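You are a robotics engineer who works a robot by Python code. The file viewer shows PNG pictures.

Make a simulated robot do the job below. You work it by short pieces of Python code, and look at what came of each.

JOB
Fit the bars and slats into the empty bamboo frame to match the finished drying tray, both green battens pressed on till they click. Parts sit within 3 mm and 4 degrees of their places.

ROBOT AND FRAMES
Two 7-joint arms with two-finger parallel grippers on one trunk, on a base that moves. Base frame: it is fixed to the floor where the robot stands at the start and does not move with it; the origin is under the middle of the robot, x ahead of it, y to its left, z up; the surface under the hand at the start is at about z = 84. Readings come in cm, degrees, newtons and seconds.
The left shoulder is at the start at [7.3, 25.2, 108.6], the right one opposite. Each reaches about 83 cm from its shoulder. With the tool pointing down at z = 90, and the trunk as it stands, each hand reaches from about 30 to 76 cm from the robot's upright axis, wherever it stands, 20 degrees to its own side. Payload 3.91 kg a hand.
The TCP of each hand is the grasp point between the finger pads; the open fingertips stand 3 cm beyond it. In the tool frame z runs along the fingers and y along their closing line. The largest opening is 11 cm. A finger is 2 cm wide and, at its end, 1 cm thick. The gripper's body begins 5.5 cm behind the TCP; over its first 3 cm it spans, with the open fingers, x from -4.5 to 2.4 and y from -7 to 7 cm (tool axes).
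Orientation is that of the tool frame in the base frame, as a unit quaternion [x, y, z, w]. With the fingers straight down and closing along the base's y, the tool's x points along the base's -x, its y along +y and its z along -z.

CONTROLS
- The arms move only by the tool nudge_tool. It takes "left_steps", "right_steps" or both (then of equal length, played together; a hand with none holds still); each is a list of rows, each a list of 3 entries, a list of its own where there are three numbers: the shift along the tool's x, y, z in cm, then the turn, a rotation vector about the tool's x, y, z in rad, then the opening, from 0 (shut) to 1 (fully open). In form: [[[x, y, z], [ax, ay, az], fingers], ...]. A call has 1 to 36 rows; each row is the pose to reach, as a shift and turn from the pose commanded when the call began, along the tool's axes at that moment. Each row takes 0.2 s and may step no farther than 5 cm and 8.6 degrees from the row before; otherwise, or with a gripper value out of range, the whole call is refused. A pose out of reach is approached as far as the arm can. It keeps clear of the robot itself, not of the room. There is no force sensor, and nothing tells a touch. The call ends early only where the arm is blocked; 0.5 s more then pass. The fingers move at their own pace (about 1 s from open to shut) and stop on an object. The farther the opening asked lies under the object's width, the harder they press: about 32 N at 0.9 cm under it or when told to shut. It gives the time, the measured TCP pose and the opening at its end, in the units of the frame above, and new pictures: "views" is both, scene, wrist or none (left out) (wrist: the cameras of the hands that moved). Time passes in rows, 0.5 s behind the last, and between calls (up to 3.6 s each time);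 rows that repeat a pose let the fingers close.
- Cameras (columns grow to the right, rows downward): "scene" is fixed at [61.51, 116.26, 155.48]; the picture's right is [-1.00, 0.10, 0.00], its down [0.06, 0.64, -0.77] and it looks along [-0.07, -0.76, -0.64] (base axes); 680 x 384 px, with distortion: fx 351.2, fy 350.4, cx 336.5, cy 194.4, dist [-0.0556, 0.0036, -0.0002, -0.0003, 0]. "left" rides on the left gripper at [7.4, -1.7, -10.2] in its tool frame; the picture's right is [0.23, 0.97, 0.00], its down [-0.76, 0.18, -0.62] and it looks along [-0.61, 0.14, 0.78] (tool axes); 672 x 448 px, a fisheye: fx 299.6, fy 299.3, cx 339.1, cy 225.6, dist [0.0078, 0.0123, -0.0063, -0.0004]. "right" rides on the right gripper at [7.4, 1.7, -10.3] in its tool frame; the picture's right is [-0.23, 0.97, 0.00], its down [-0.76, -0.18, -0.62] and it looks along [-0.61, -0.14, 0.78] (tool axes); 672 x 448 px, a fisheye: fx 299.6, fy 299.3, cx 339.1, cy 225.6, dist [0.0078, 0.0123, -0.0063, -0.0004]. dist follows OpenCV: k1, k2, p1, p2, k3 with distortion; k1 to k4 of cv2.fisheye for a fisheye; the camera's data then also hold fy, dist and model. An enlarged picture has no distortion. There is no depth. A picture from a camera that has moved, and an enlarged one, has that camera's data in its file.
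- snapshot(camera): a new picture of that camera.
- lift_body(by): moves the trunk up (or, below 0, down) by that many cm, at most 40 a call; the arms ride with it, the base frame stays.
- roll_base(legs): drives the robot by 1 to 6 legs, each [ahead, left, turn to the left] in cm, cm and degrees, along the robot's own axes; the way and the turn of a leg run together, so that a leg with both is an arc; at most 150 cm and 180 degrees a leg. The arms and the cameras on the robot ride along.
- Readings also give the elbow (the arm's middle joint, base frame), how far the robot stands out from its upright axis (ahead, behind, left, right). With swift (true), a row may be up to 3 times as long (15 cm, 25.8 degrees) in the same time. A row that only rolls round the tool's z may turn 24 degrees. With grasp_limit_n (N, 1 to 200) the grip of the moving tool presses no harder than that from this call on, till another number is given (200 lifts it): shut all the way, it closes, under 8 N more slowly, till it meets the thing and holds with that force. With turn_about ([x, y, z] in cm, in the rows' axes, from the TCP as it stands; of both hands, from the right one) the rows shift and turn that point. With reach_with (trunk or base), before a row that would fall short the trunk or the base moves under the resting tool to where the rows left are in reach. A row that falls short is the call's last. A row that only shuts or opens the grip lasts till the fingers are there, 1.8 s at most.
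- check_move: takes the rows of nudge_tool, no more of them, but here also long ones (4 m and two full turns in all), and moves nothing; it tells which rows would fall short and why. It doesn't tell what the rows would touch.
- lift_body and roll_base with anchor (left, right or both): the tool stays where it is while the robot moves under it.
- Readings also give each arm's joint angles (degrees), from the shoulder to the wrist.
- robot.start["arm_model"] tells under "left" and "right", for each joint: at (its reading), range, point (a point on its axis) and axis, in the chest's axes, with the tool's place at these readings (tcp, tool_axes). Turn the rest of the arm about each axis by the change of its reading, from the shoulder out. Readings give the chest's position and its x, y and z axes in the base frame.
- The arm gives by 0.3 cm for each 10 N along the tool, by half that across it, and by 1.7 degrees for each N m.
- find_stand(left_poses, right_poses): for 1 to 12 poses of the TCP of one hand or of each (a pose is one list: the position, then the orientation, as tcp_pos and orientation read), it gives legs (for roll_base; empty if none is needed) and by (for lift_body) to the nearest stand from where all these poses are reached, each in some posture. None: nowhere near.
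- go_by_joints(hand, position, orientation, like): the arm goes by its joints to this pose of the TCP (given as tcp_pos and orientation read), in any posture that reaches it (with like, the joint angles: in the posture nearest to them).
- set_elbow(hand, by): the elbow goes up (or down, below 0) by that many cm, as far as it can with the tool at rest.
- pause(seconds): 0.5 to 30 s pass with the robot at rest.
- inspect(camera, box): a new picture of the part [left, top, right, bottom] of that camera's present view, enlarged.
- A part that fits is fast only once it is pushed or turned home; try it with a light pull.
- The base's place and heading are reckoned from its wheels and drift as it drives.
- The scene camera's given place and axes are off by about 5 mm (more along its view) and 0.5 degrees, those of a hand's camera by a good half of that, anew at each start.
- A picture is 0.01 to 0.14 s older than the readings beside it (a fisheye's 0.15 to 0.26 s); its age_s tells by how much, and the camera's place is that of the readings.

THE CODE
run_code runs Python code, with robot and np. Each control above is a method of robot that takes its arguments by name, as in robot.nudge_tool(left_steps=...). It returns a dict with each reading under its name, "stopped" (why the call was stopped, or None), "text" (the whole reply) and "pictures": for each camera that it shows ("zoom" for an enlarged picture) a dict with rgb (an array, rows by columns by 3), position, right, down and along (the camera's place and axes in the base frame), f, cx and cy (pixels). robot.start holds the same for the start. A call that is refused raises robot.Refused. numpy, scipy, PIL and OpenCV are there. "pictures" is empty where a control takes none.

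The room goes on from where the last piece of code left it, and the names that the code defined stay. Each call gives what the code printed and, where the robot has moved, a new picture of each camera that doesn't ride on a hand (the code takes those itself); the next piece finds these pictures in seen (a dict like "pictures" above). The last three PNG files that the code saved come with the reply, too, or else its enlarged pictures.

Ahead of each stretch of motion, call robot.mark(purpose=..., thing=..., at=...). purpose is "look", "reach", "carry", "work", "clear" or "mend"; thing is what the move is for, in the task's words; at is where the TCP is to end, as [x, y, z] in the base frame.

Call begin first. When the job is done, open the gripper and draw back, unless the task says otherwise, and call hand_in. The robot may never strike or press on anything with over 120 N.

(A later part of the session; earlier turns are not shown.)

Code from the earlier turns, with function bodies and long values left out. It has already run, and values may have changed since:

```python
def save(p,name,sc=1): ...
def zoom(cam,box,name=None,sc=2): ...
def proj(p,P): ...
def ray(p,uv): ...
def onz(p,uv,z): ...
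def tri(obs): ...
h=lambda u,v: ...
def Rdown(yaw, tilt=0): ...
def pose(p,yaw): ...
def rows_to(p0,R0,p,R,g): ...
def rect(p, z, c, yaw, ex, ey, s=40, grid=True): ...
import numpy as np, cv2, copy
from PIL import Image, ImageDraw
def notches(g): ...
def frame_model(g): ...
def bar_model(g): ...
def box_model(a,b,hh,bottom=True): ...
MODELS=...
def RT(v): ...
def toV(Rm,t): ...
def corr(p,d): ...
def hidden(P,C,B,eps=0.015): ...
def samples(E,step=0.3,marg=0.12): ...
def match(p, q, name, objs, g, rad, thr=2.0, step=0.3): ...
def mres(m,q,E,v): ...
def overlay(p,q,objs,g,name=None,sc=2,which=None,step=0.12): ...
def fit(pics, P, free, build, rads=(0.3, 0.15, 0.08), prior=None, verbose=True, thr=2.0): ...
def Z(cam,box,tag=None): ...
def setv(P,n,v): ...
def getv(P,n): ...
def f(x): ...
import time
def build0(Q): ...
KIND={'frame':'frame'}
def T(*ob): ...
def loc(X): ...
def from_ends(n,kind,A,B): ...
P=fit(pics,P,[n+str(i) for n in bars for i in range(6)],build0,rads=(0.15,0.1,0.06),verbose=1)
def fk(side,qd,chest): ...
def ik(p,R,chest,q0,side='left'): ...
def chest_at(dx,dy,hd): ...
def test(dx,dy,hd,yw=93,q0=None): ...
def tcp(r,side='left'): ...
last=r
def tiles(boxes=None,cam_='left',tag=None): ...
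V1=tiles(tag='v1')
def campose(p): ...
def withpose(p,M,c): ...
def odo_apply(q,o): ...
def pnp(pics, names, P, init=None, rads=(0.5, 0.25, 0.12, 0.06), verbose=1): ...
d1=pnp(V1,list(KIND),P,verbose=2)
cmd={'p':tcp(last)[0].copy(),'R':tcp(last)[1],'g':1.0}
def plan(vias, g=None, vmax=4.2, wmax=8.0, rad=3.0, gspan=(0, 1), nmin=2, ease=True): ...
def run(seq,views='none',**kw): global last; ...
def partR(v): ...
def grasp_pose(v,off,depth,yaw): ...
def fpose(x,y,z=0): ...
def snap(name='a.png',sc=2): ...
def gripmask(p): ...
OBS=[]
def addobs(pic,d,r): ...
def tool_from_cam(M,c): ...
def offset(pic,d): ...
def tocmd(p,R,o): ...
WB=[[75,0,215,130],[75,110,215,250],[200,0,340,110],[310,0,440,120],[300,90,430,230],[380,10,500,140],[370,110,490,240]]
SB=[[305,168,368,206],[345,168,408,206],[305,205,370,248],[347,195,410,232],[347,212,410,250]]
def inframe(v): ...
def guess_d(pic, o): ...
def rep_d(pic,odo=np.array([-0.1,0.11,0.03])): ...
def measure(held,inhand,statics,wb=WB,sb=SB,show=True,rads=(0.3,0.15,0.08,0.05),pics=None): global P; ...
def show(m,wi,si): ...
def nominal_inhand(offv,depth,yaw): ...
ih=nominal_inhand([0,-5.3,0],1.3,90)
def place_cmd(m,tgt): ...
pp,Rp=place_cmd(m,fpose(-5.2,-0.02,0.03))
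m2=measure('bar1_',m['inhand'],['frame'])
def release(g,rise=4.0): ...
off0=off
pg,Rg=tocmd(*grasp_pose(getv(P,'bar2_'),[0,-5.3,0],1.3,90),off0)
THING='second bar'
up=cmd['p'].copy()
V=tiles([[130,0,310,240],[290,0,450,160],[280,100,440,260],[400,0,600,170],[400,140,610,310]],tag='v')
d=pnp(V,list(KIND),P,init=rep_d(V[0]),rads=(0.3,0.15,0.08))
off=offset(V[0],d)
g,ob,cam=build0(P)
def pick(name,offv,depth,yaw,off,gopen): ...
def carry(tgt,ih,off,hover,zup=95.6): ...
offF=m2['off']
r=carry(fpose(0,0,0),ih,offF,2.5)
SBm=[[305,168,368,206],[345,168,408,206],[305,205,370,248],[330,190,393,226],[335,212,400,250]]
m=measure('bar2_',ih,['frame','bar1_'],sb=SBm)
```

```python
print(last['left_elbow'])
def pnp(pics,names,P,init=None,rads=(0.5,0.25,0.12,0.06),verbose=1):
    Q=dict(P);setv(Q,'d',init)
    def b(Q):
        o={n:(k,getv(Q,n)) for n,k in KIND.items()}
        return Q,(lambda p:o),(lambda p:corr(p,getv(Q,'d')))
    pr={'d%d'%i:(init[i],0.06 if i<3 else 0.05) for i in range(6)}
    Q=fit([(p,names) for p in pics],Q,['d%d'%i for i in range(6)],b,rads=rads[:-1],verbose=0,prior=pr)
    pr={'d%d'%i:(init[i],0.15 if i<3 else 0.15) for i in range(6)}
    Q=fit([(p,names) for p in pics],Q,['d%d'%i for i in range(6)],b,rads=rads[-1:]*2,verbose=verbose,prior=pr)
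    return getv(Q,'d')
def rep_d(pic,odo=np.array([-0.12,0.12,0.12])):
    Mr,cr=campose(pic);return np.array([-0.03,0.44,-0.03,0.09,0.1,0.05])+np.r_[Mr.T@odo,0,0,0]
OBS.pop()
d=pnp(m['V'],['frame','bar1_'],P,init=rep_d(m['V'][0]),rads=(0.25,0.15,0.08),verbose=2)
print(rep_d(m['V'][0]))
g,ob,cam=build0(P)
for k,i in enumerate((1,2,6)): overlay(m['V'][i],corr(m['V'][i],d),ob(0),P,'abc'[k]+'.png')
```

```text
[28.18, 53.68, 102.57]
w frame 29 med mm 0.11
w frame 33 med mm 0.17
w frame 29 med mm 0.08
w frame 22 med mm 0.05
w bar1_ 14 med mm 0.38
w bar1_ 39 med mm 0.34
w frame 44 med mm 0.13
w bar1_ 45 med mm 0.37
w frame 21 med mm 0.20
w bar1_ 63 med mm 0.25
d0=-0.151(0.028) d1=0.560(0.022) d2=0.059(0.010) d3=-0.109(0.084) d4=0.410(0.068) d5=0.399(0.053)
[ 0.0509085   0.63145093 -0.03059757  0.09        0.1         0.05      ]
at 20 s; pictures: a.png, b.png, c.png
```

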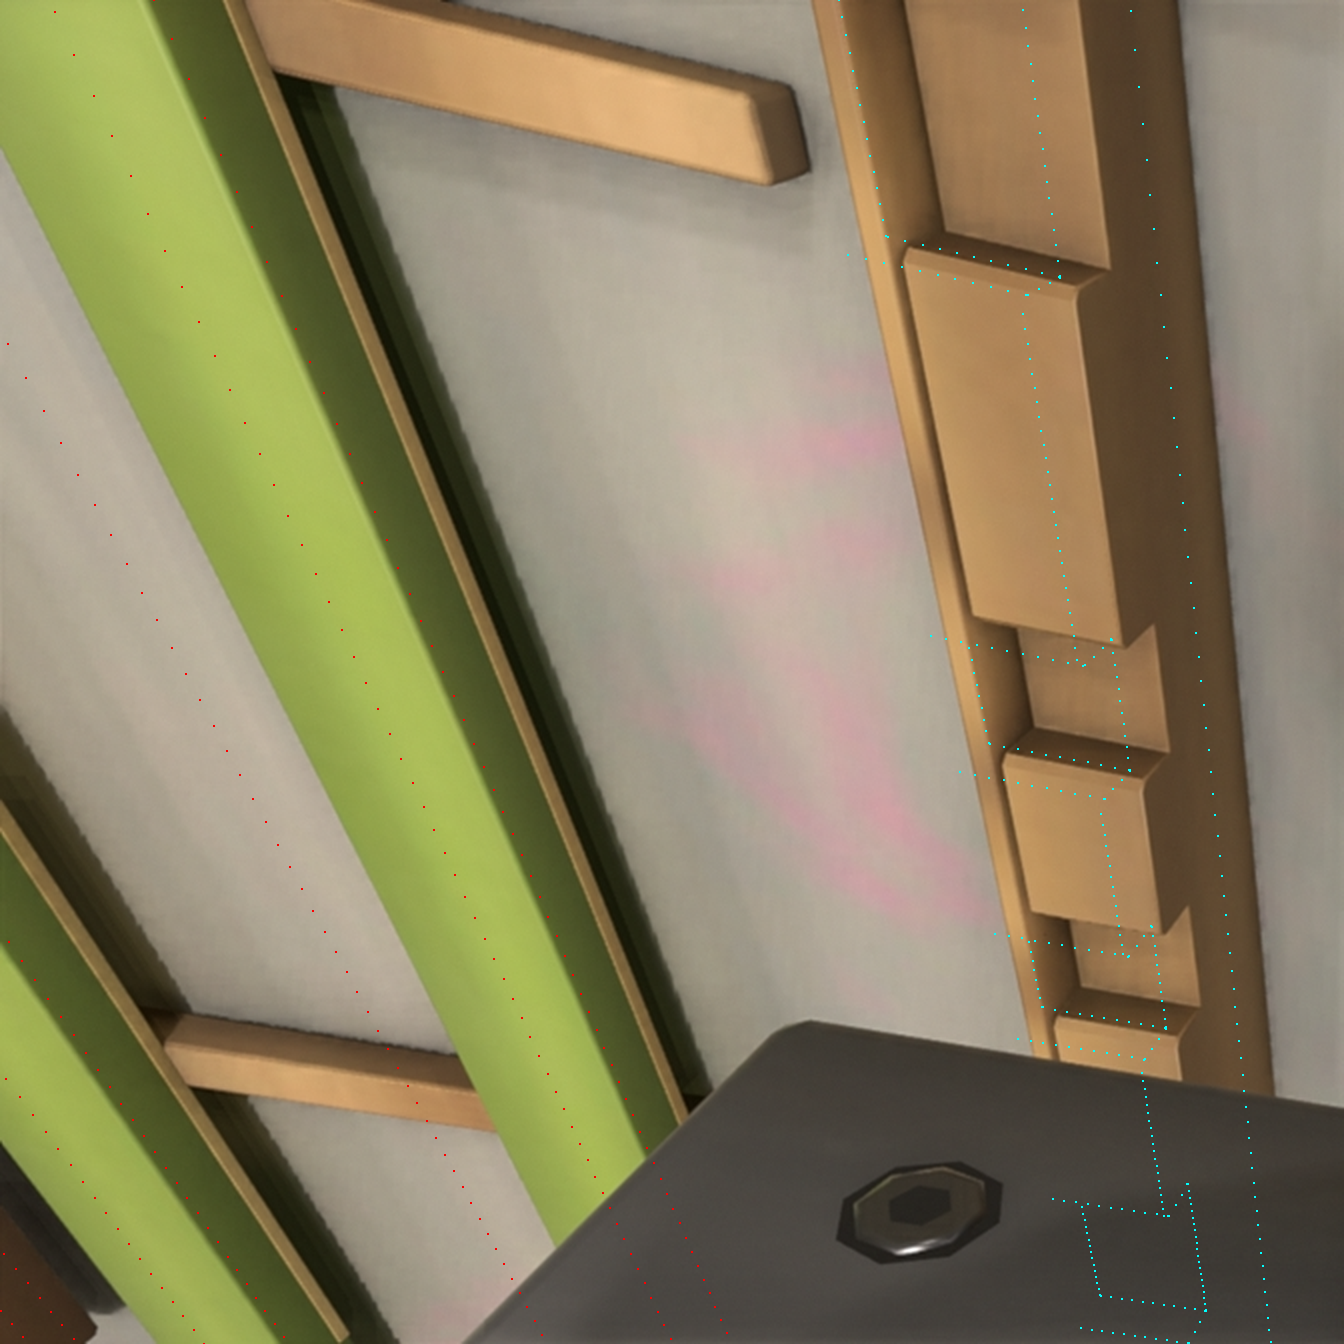

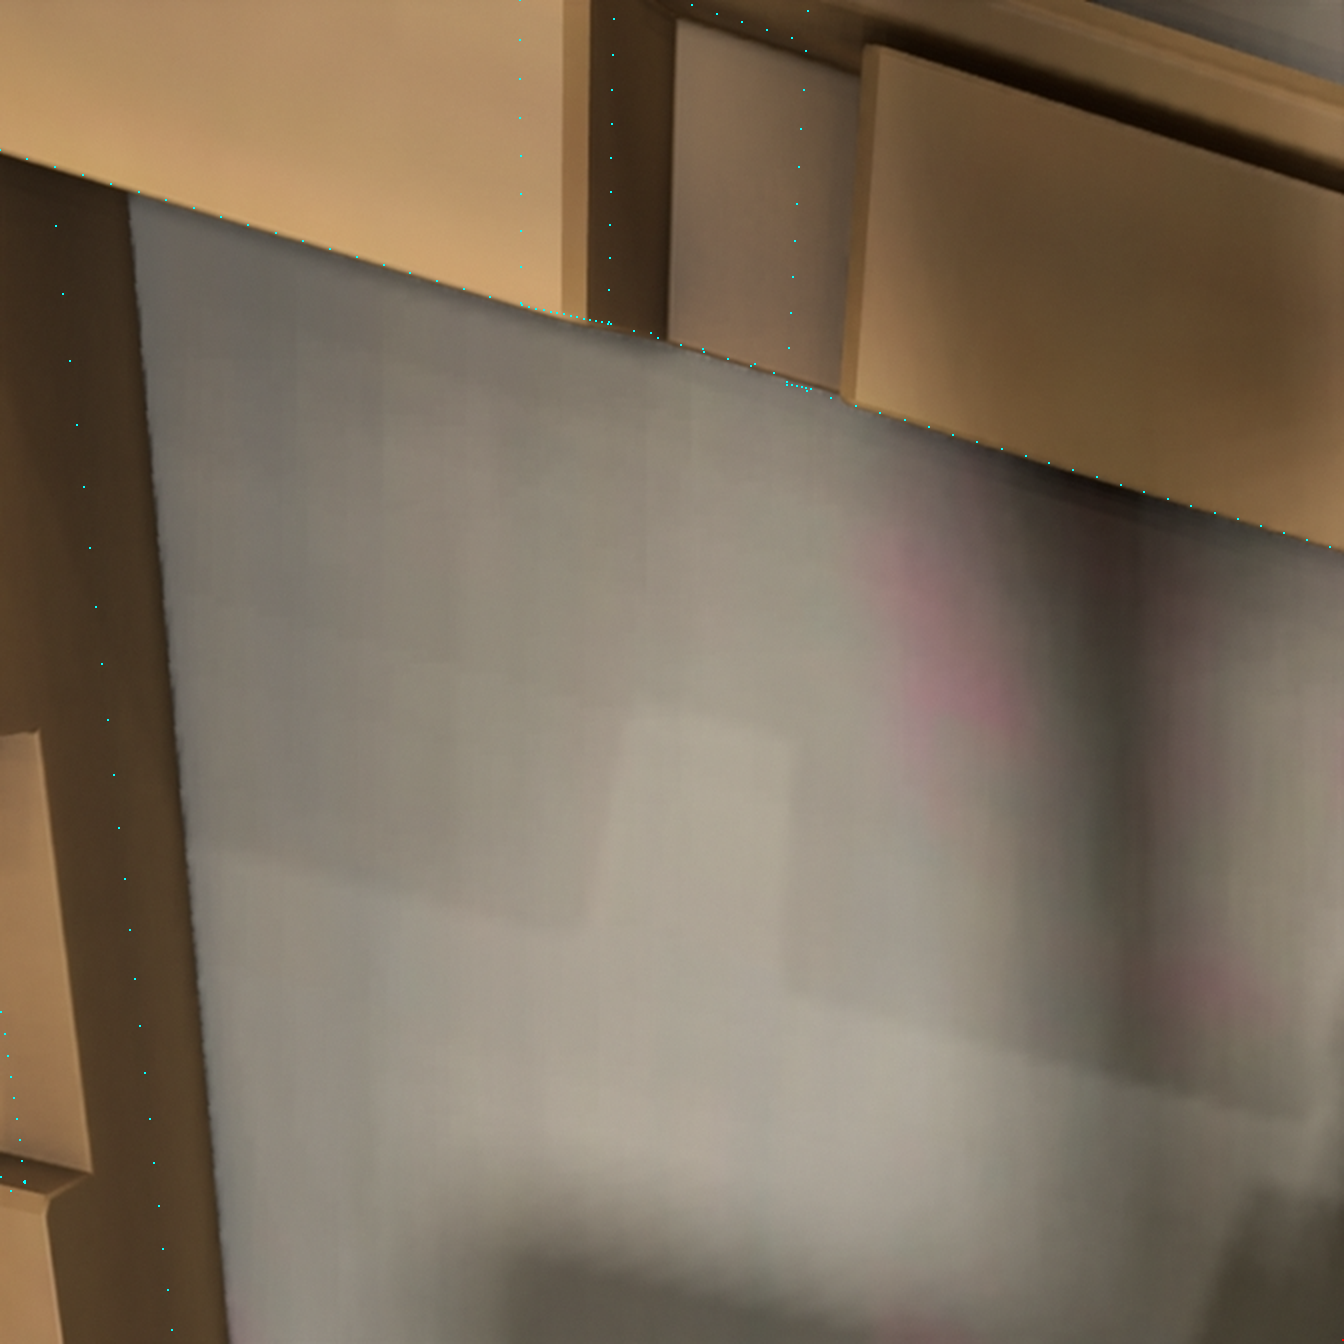

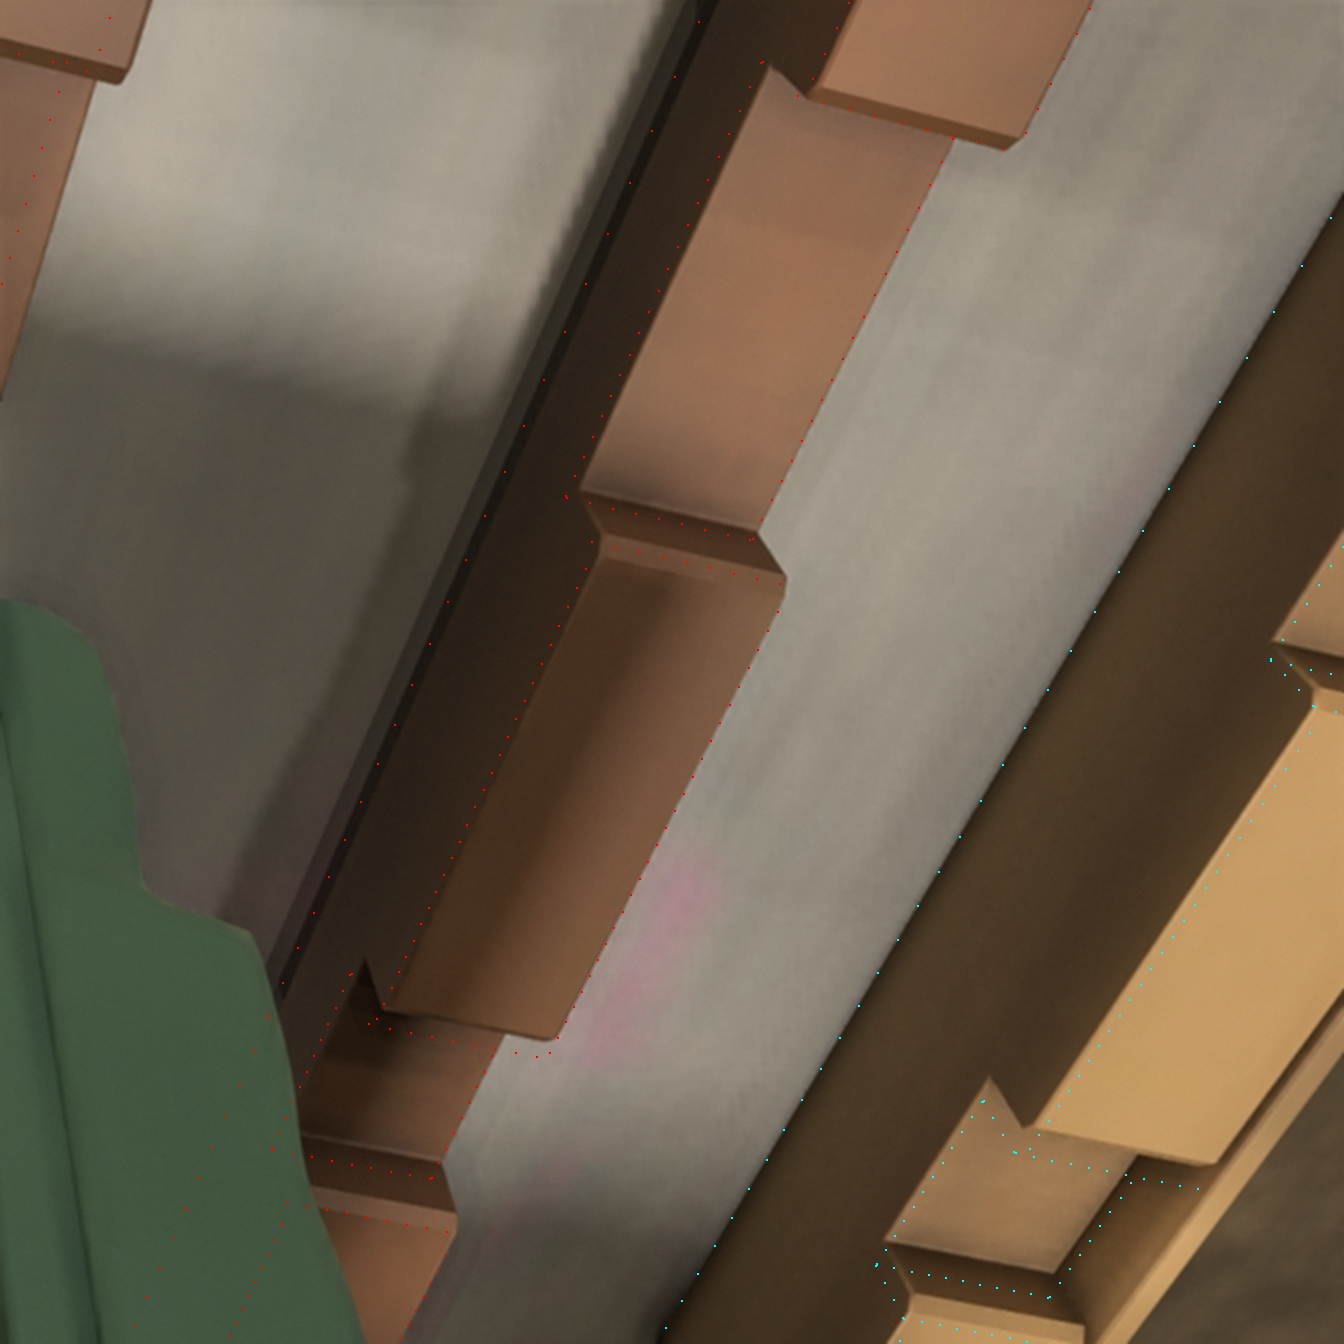

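```python
def score(pics,names,P,d):
    o={n:(k,getv(P,n)) for n,k in KIND.items()};n=0
    for p in pics:
        q=corr(p,d)
        for nm in names:
            mm=match(p,q,nm,o,P,0.08)
            if mm is not None:
                rr=mres(mm,q,MODELS[KIND[nm]](P)[0],o[nm][1])/mm['sc'];n+=np.exp(-0.5*(rr/0.025)**2).sum()
    return n
def pnp(pics,names,P,init=None,rads=(0.5,0.3,0.15,0.08,0.06),verbose=1,starts=None):
    def b(Q):
        o={n:(k,getv(Q,n)) for n,k in KIND.items()}
        return Q,(lambda p:o),(lambda p:corr(p,getv(Q,'d')))
    Mr,cr=campose(pics[0]);best=[]
    for st in starts or [(0,0,0),(0.3,0,0),(-0.3,0,0),(0,0.3,0),(0,-0.3,0),(0,0,0.3),(0,0,-0.3)]:
        Q=dict(P);setv(Q,'d',init+np.r_[Mr.T@np.array(st),0,0,0])
        pr={'d%d'%i:(init[i],0.3 if i<3 else 0.1) for i in range(6)}
        Q=fit([(p,names) for p in pics],Q,['d%d'%i for i in range(6)],b,rads=(0.35,0.2),verbose=0,prior=pr)
        pr={'d%d'%i:(init[i],0.4 if i<3 else 0.4) for i in range(6)}
        Q=fit([(p,names) for p in pics],Q,['d%d'%i for i in range(6)],b,rads=(0.12,0.07),verbose=0,prior=pr)
        best.append((score(pics,names,P,getv(Q,'d')),getv(Q,'d')))
    best.sort(key=lambda a:-a[0])
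    print('pnp scores',[int(a[0]) for a in best],best[0][1].round(2))
    return best[0][1]
t0=time.time()
d=pnp(m['V'],['frame','bar1_','bat1_','bat2_'],P,init=rep_d(m['V'][0]));print(time.time()-t0)
for k,i in enumerate((1,3,6)): overlay(m['V'][i],corr(m['V'][i],d),ob(0),P,'abc'[k]+'.png')
o=offset(m['V'][0],d)
```

```text
pnp scores [528, 518, 512, 259, 259, 254, 153] [-0.22  0.82 -0.3   0.02  0.05  0.1 ]
20.105751752853394
tool world [49.57 33.62 92.28] offset [0.04 0.06 0.44] [ 0.13 -0.3   0.05]
at 20 s; pictures: a.png, b.png, c.png
```

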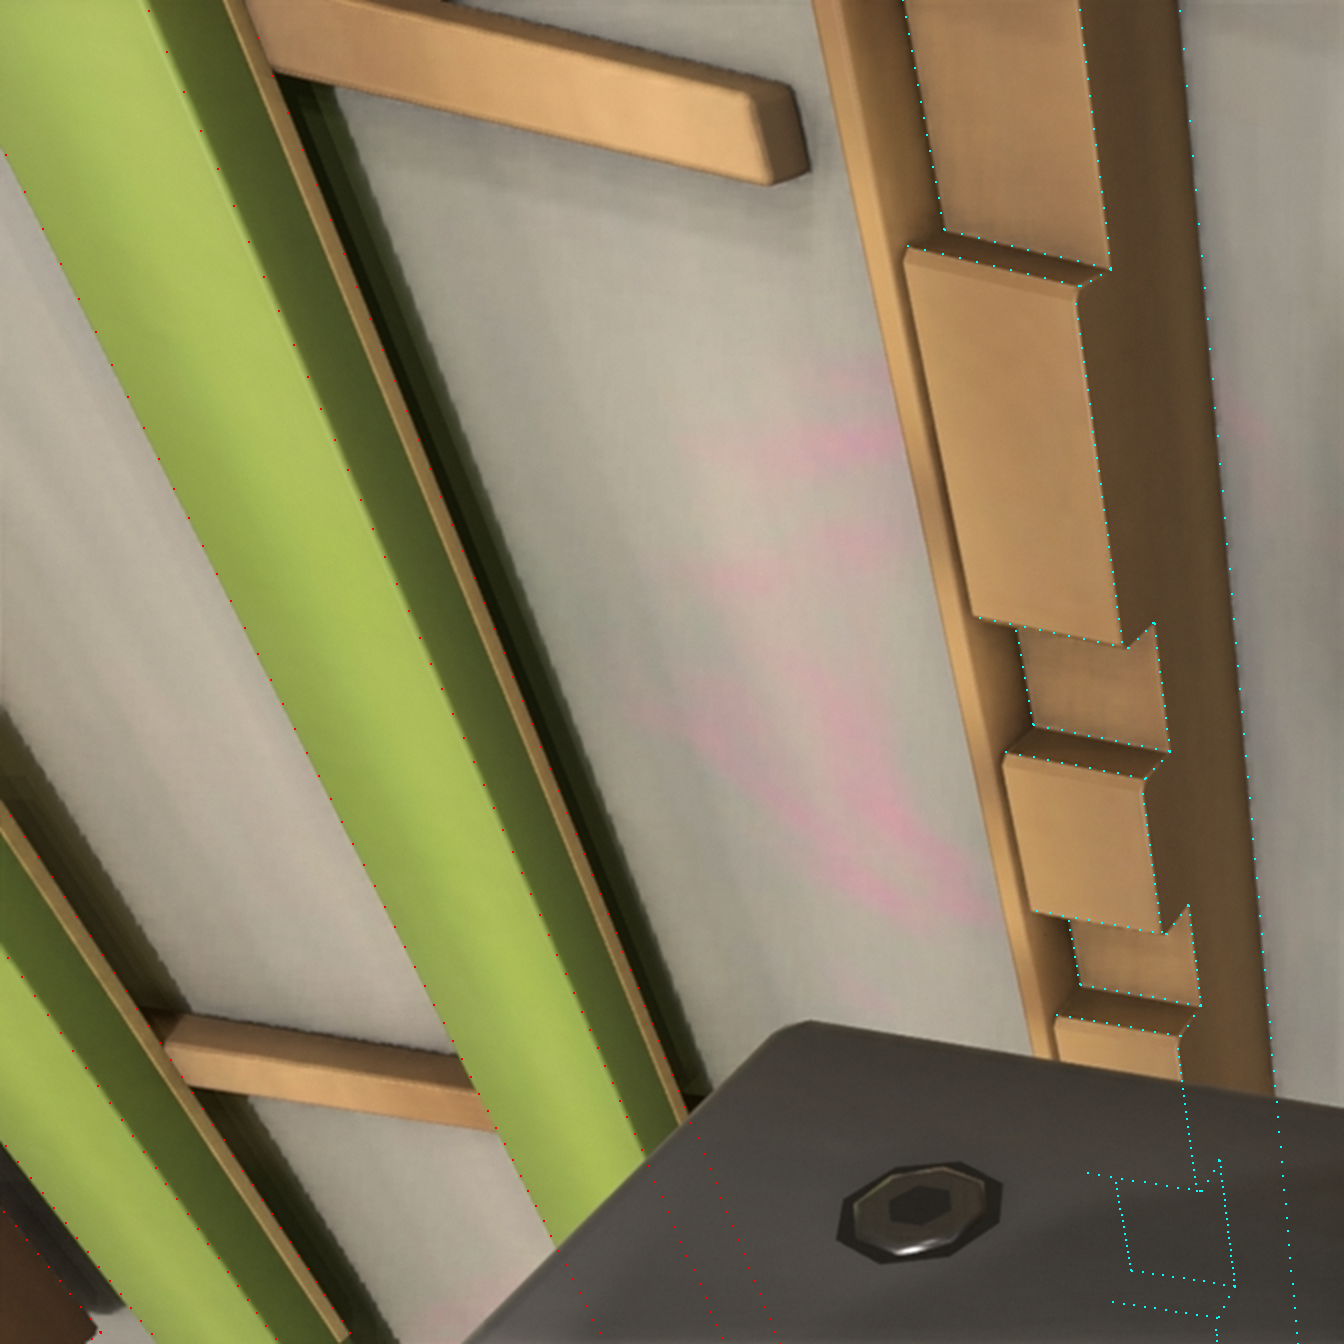

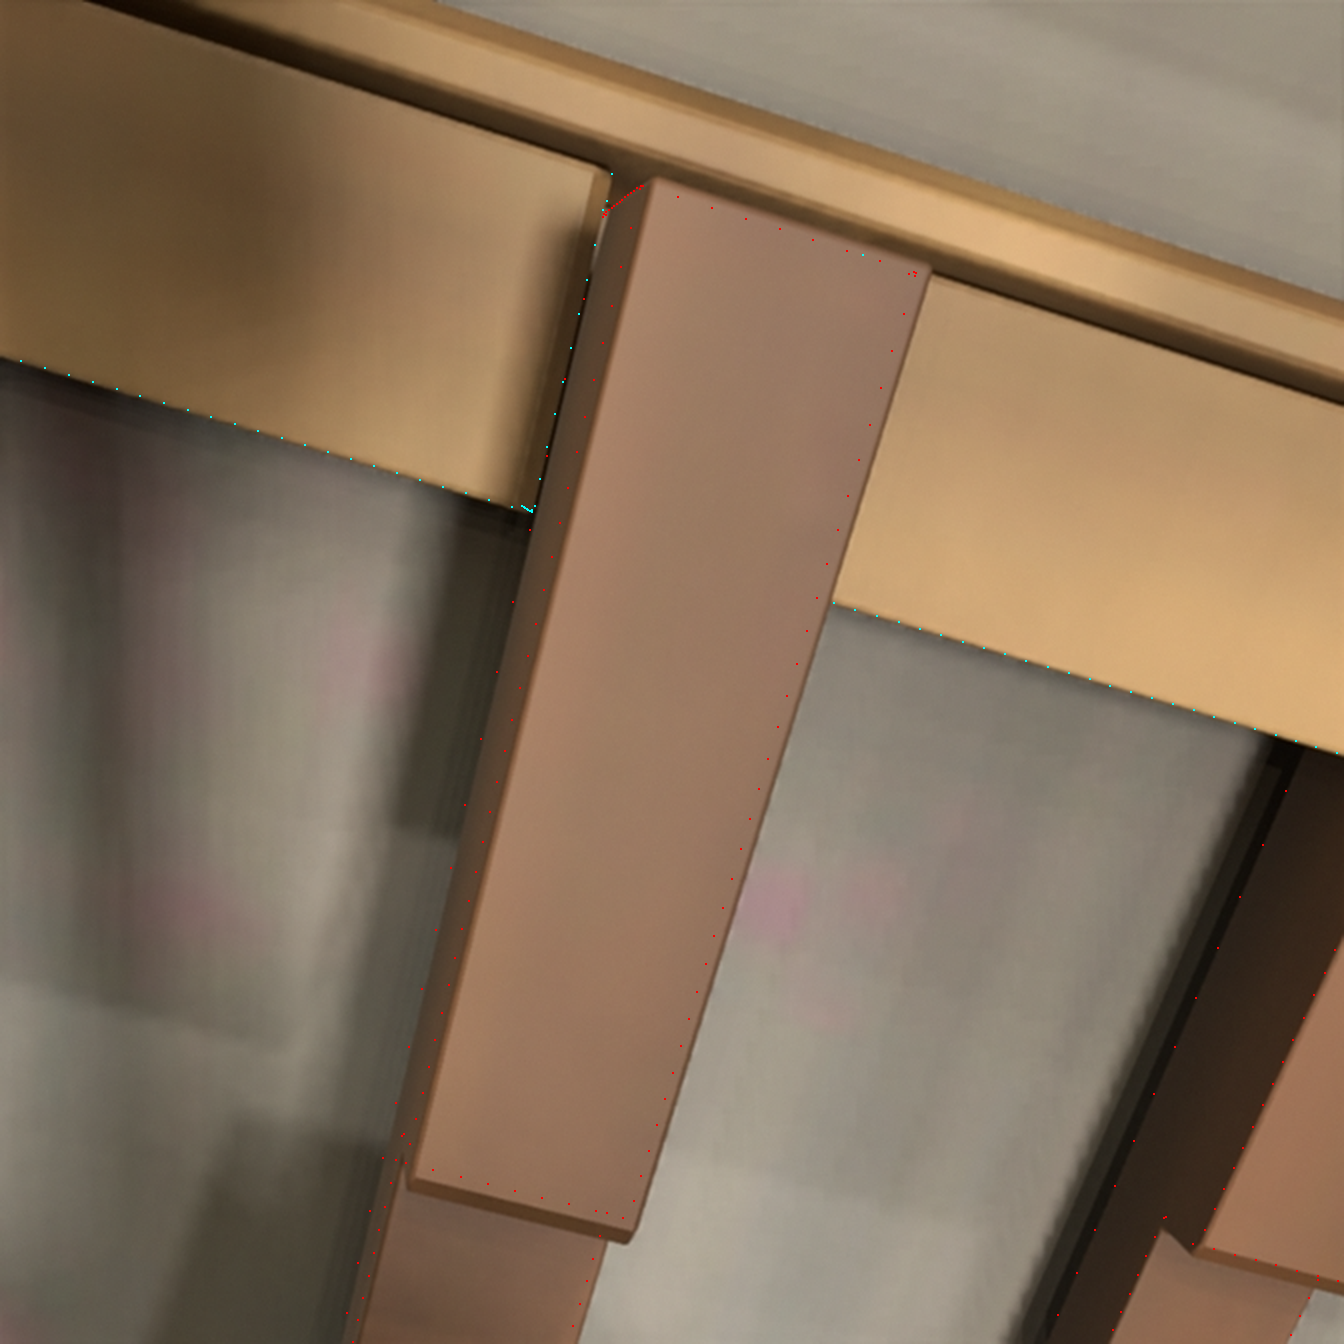

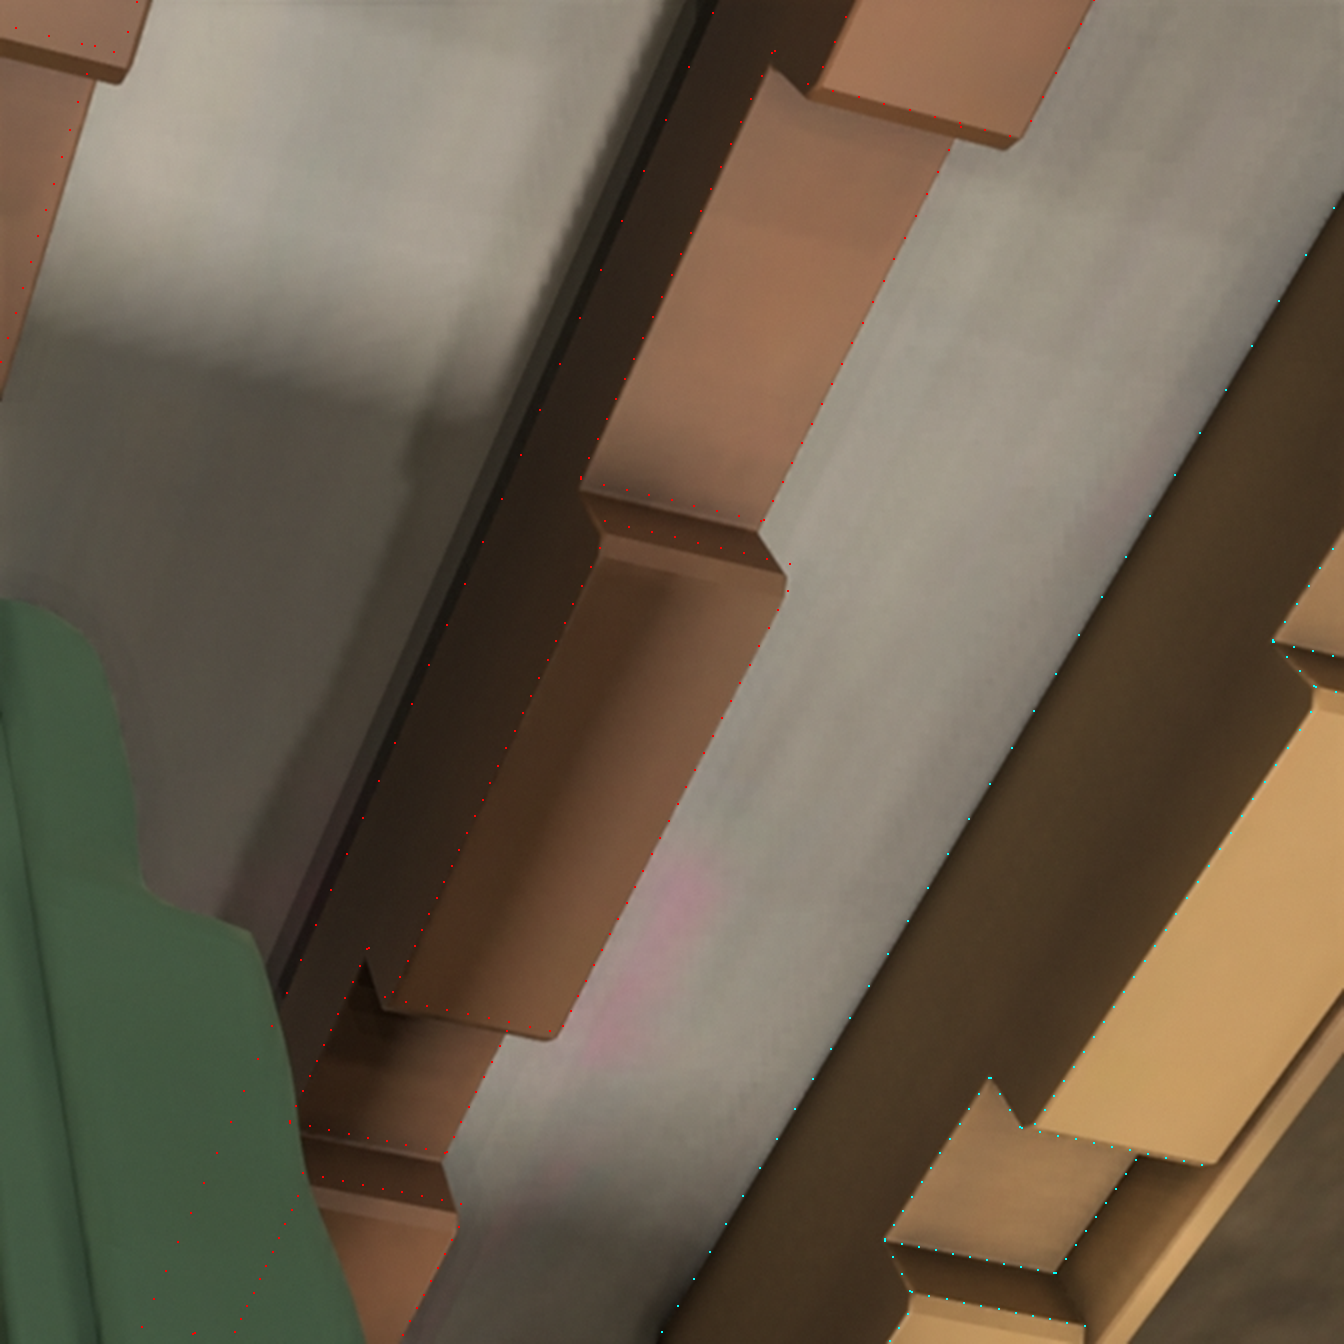

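```python
P['bh']=1.7
def measure(held,inhand,statics,wb=WB,sb=SB,rads=(0.3,0.15,0.08,0.05),pics=None,refit=(),d0=None,starts=None):
    global P
    V,S=pics or (tiles(wb,tag='w'),tiles(sb,'scene','s'))
    d=rep_d(V[0],np.array([-0.08,0.12,0.22]))
    def hand_v(d):
        pw,Rw=tool_from_cam(*campose(corr(V[0],d)));return toV((Rw*inhand[1]).as_matrix(),pw+Rw.apply(inhand[0]))
    if held: setv(P,held,hand_v(d))
    d=pnp(V,statics,P,init=d,starts=starts) if d0 is None else d0
    if held: setv(P,held,hand_v(d))
    Q=dict(P);setv(Q,'d',d)
    def b(Q):
        o={n:(k,getv(Q,n)) for n,k in KIND.items()}
        return Q,(lambda p:o),(lambda p:corr(p,getv(Q,'d' if p['cam']=='left' else 'scene')))
    if held:
        fr=[held+str(i) for i in range(6)];pr={held+str(i):(Q[held+str(i)],0.2 if i<3 else 0.4) for i in range(6)}
        Q=fit([(p,[held]) for p in V+S],Q,fr,b,rads=rads[:2],prior=pr,verbose=0)
    else: fr=[];pr={}
    fr2=['frame0','frame1','frame5']+[n+str(i) for n in refit for i in (0,1,2,3,4,5)];pr.update({k:(Q[k],0.1) for k in fr2})
    fr=fr+fr2+['d%d'%i for i in range(6)]
    Q=fit([(p,statics+([held] if held else [])) for p in V+S],Q,fr,b,rads=(0.12,)+tuple(rads[2:]),prior=pr,verbose=0)
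    d=getv(Q,'d');P={k:v for k,v in Q.items() if k in P}
    addobs(V[0],d,last);o=offset(V[0],d)
    out=dict(V=V,S=S,d=d,off=o);print('d',d.round(2),'frame',getv(P,'frame').round(3))
    for n in refit: print(n,inframe(getv(P,n)).round(2))
    if held:
        pw,Rw=tool_from_cam(*campose(corr(V[0],d)));v=getv(P,held)
        out['inhand']=(Rw.inv().apply(v[:3]-pw),Rw.inv()*partR(v))
        print('HELD in frame',inframe(v).round(2),'| in hand',out['inhand'][0].round(2),'change',np.degrees((out['inhand'][1]*inhand[1].inv()).as_rotvec()).round(2))
    return out
m=measure('bar2_',ih,['frame','bar1_','bat1_','bat2_'],pics=(m['V'],m['S']),refit=['bar1_'],d0=d)
show(m,[3],[4])
```

```text
tool world [49.58 33.61 92.29] offset [0.05 0.06 0.45] [ 0.14 -0.27  0.07]
d [-0.23  0.82 -0.31 -0.    0.08  0.1 ] frame [49.184 38.982 87.836  0.     0.     2.972]
bar1_ [-5.15  0.07  0.01  0.03 -0.22 -0.  ]
HELD in frame [ 0.08  0.11  2.64  0.09 -0.61  0.1 ] | in hand [-5.48  0.02  1.84] change [0.5  0.2  0.05]
at 20 s; pictures: a.png, b.png
```

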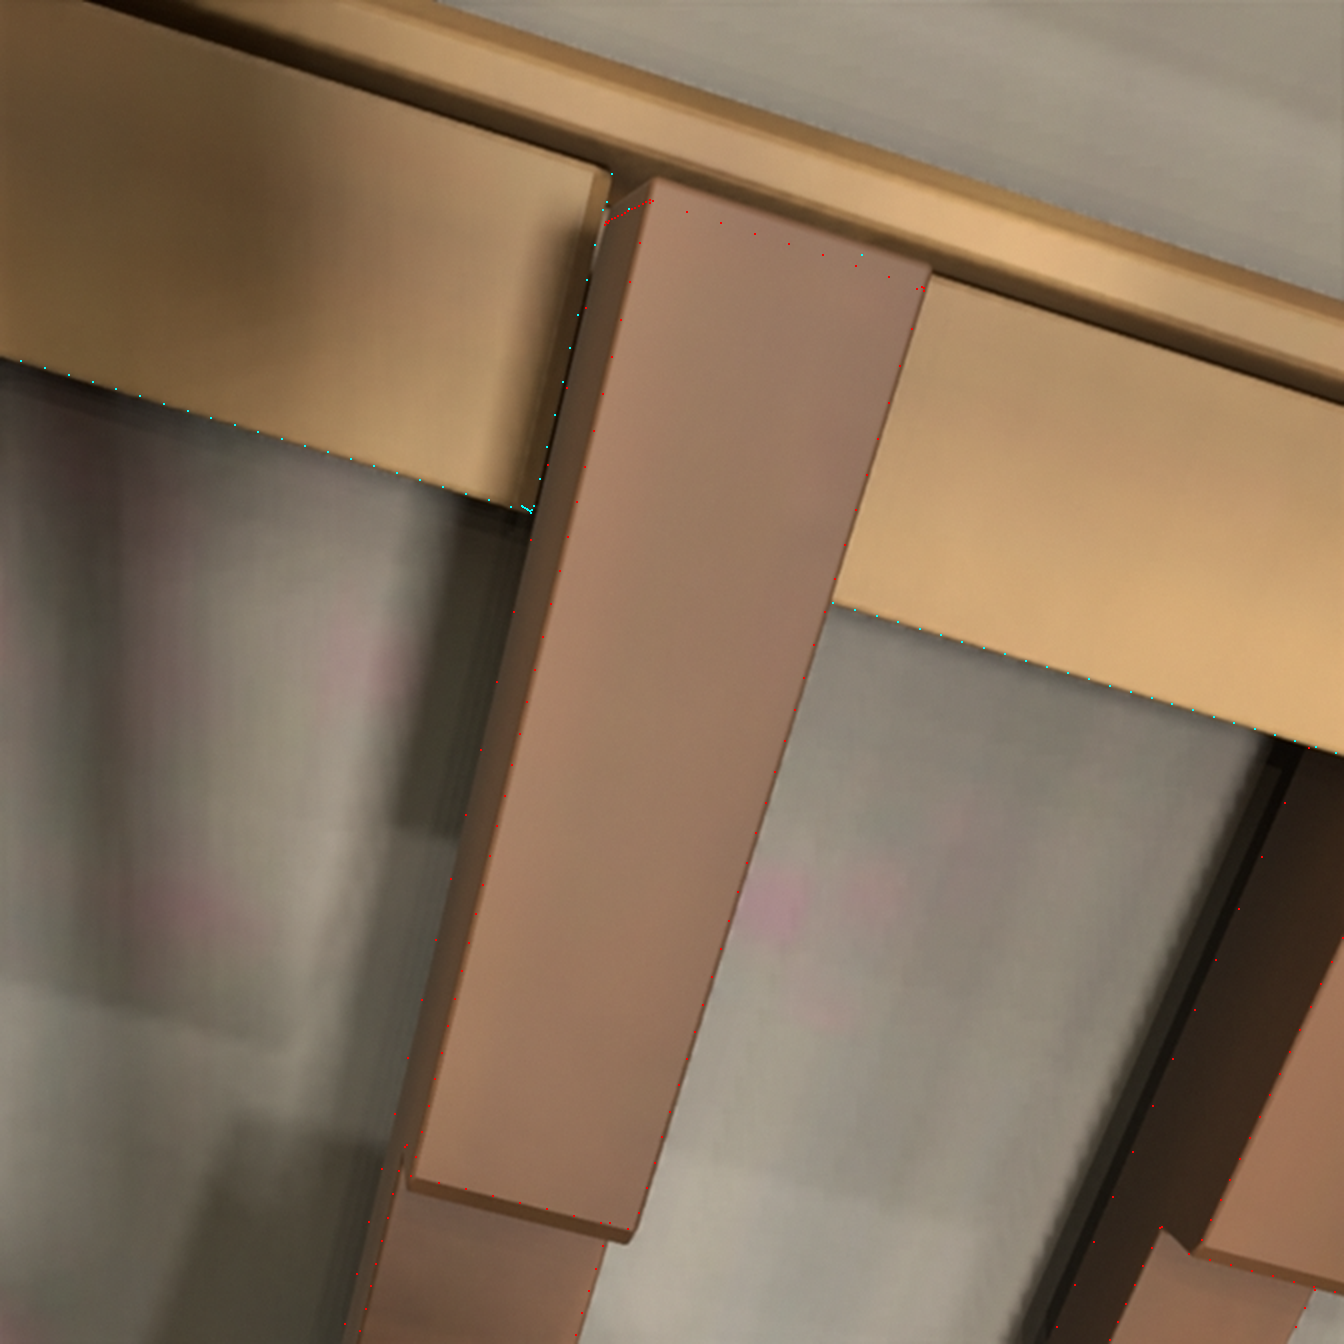

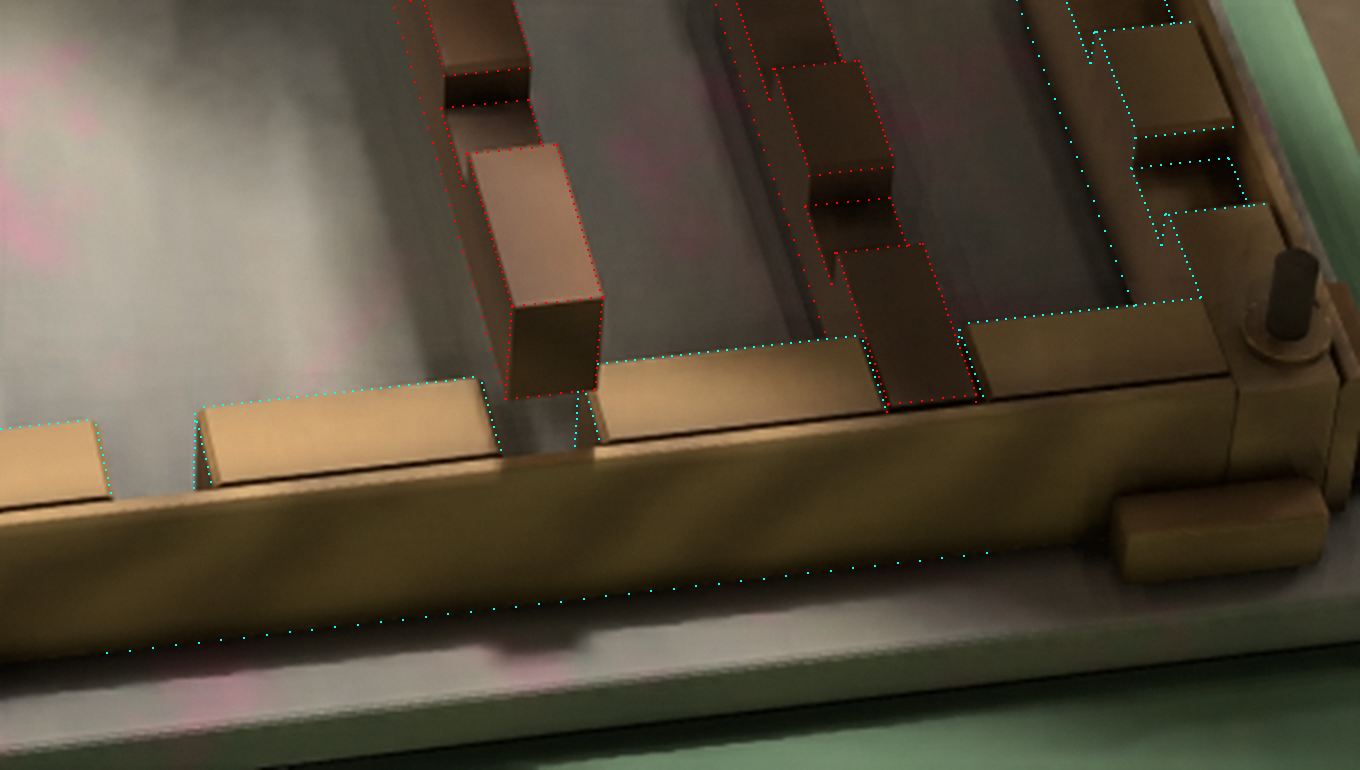

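```python
_bar=bar_model
def bar_model2(g):
    E,B=_bar(g);X=[];w=g['bt'];c=g['c']
    for m_,n in notches(g):
        for s in (-1,1): X.append([(-w,m_+s*(n+c),0),(w,m_+s*(n+c),0)])
    for k in range(3):
        for s in (-1,1): X.append([(-w,s*g['bl'],0),(w,s*g['bl'],0)])
    return np.concatenate([E,np.array(X)]),B
MODELS['bar']=bar_model2
P['bl']=13.485;P['bh']=1.78
OBS.pop()
ih2=(m['inhand'][0]+[0.06,0,0],m['inhand'][1])
m=measure('bar2_',ih2,['frame','bar1_','bat1_','bat2_'],pics=(m['V'],m['S']),refit=['bar1_'],d0=m['d'],rads=(0.08,0.06,0.05,0.04))
pp,Rp=place_cmd(m,fpose(0,0,0.04))
print(pp-cmd['p'],np.degrees((Rp*cmd['R'].inv()).as_rotvec()))
show(m,[3],[])
```

```text
tool world [49.57 33.62 92.29] offset [0.05 0.06 0.45] [ 0.13 -0.29  0.06]
d [-0.23  0.82 -0.31  0.01  0.07  0.1 ] frame [49.183 38.982 87.836  0.     0.     2.97 ]
bar1_ [-5.15  0.08  0.01  0.04 -0.24 -0.01]
HELD in frame [ 0.07  0.06  2.59  0.15 -0.35  0.1 ] | in hand [-5.43  0.03  1.89] change [-0.27 -0.08 -0.01]
[-0.06514457 -0.05875107 -2.53410763] [-0.16864556  0.34197872 -0.09780255]
at 20 s; pictures: a.png
```

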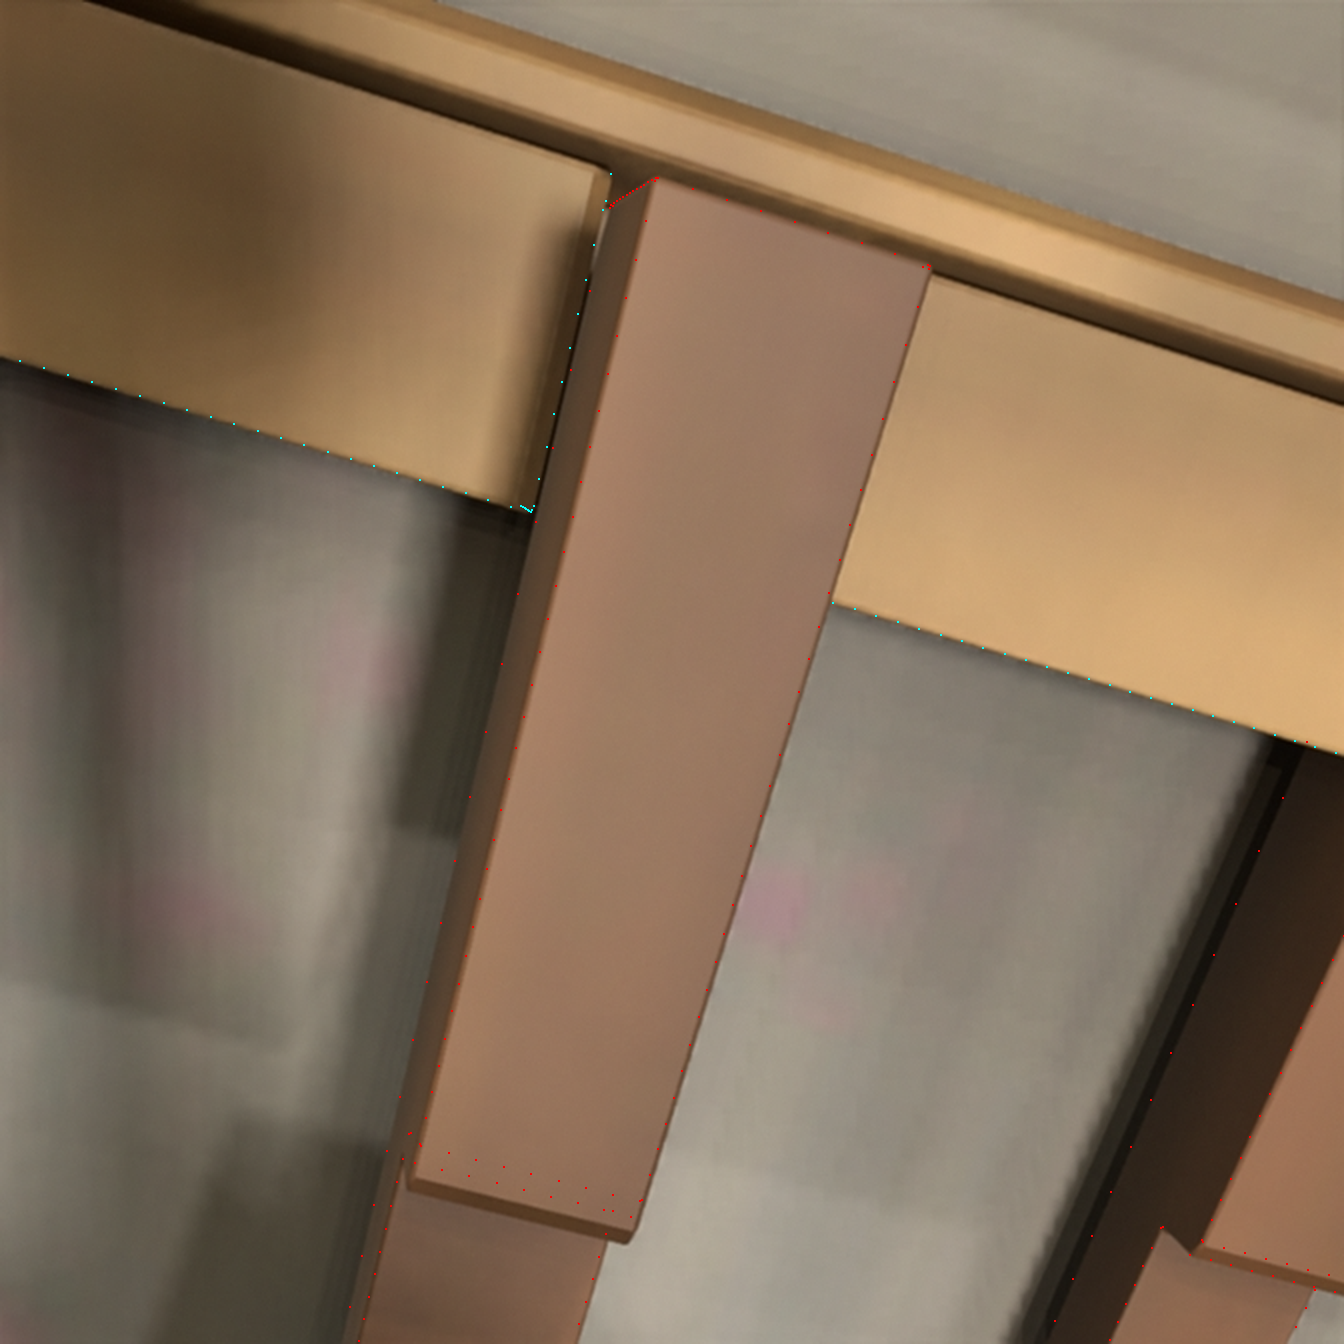

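```python
old={'bar1_':[65.356,29.645,87.615,2.535,0,2.988],'bar2_':[71.594,26.501,87.52,2.127,0,4.9],'bar3_':[77.005,40.43,87.763,0.02,0,3.0]}
def rectv(p,q,v,ex,ey,s=40,z=0):
    us=np.arange(ey[0],ey[1],1/s);vs=np.arange(ex[0],ex[1],1/s);U,V=np.meshgrid(us,vs);Rm,t=RT(v)
    X=np.stack([V.ravel(),U.ravel(),np.full(U.size,z)],1)@Rm.T+t
    uv=proj(q,X).astype(np.float32)
    return cv2.remap(p['rgb'],uv[:,0].reshape(U.shape),uv[:,1].reshape(U.shape),cv2.INTER_CUBIC)
for k,(pic,ey) in enumerate(((V1[2],(-14,1)),(V1[3],(-1,14)))):
    rows=[]
    for n,v in old.items():
        a=rectv(pic,corr(pic,d1),v,(-1.2,1.2),ey,90).copy()
        for y in [-13.485,13.485]+[mm+s*hh for mm,hh in notches(P) for s in (-1,1)]:
            u=int(round((y-ey[0])*90))
            if 0<=u<a.shape[1]: a[:45,u]=(0,255,255);a[-45:,u]=(0,255,255)
        rows.append(a)
    Image.fromarray(np.concatenate(rows)).save('ab'[k]+'.png')
```

```text
at 20 s; pictures: a.png, b.png
```

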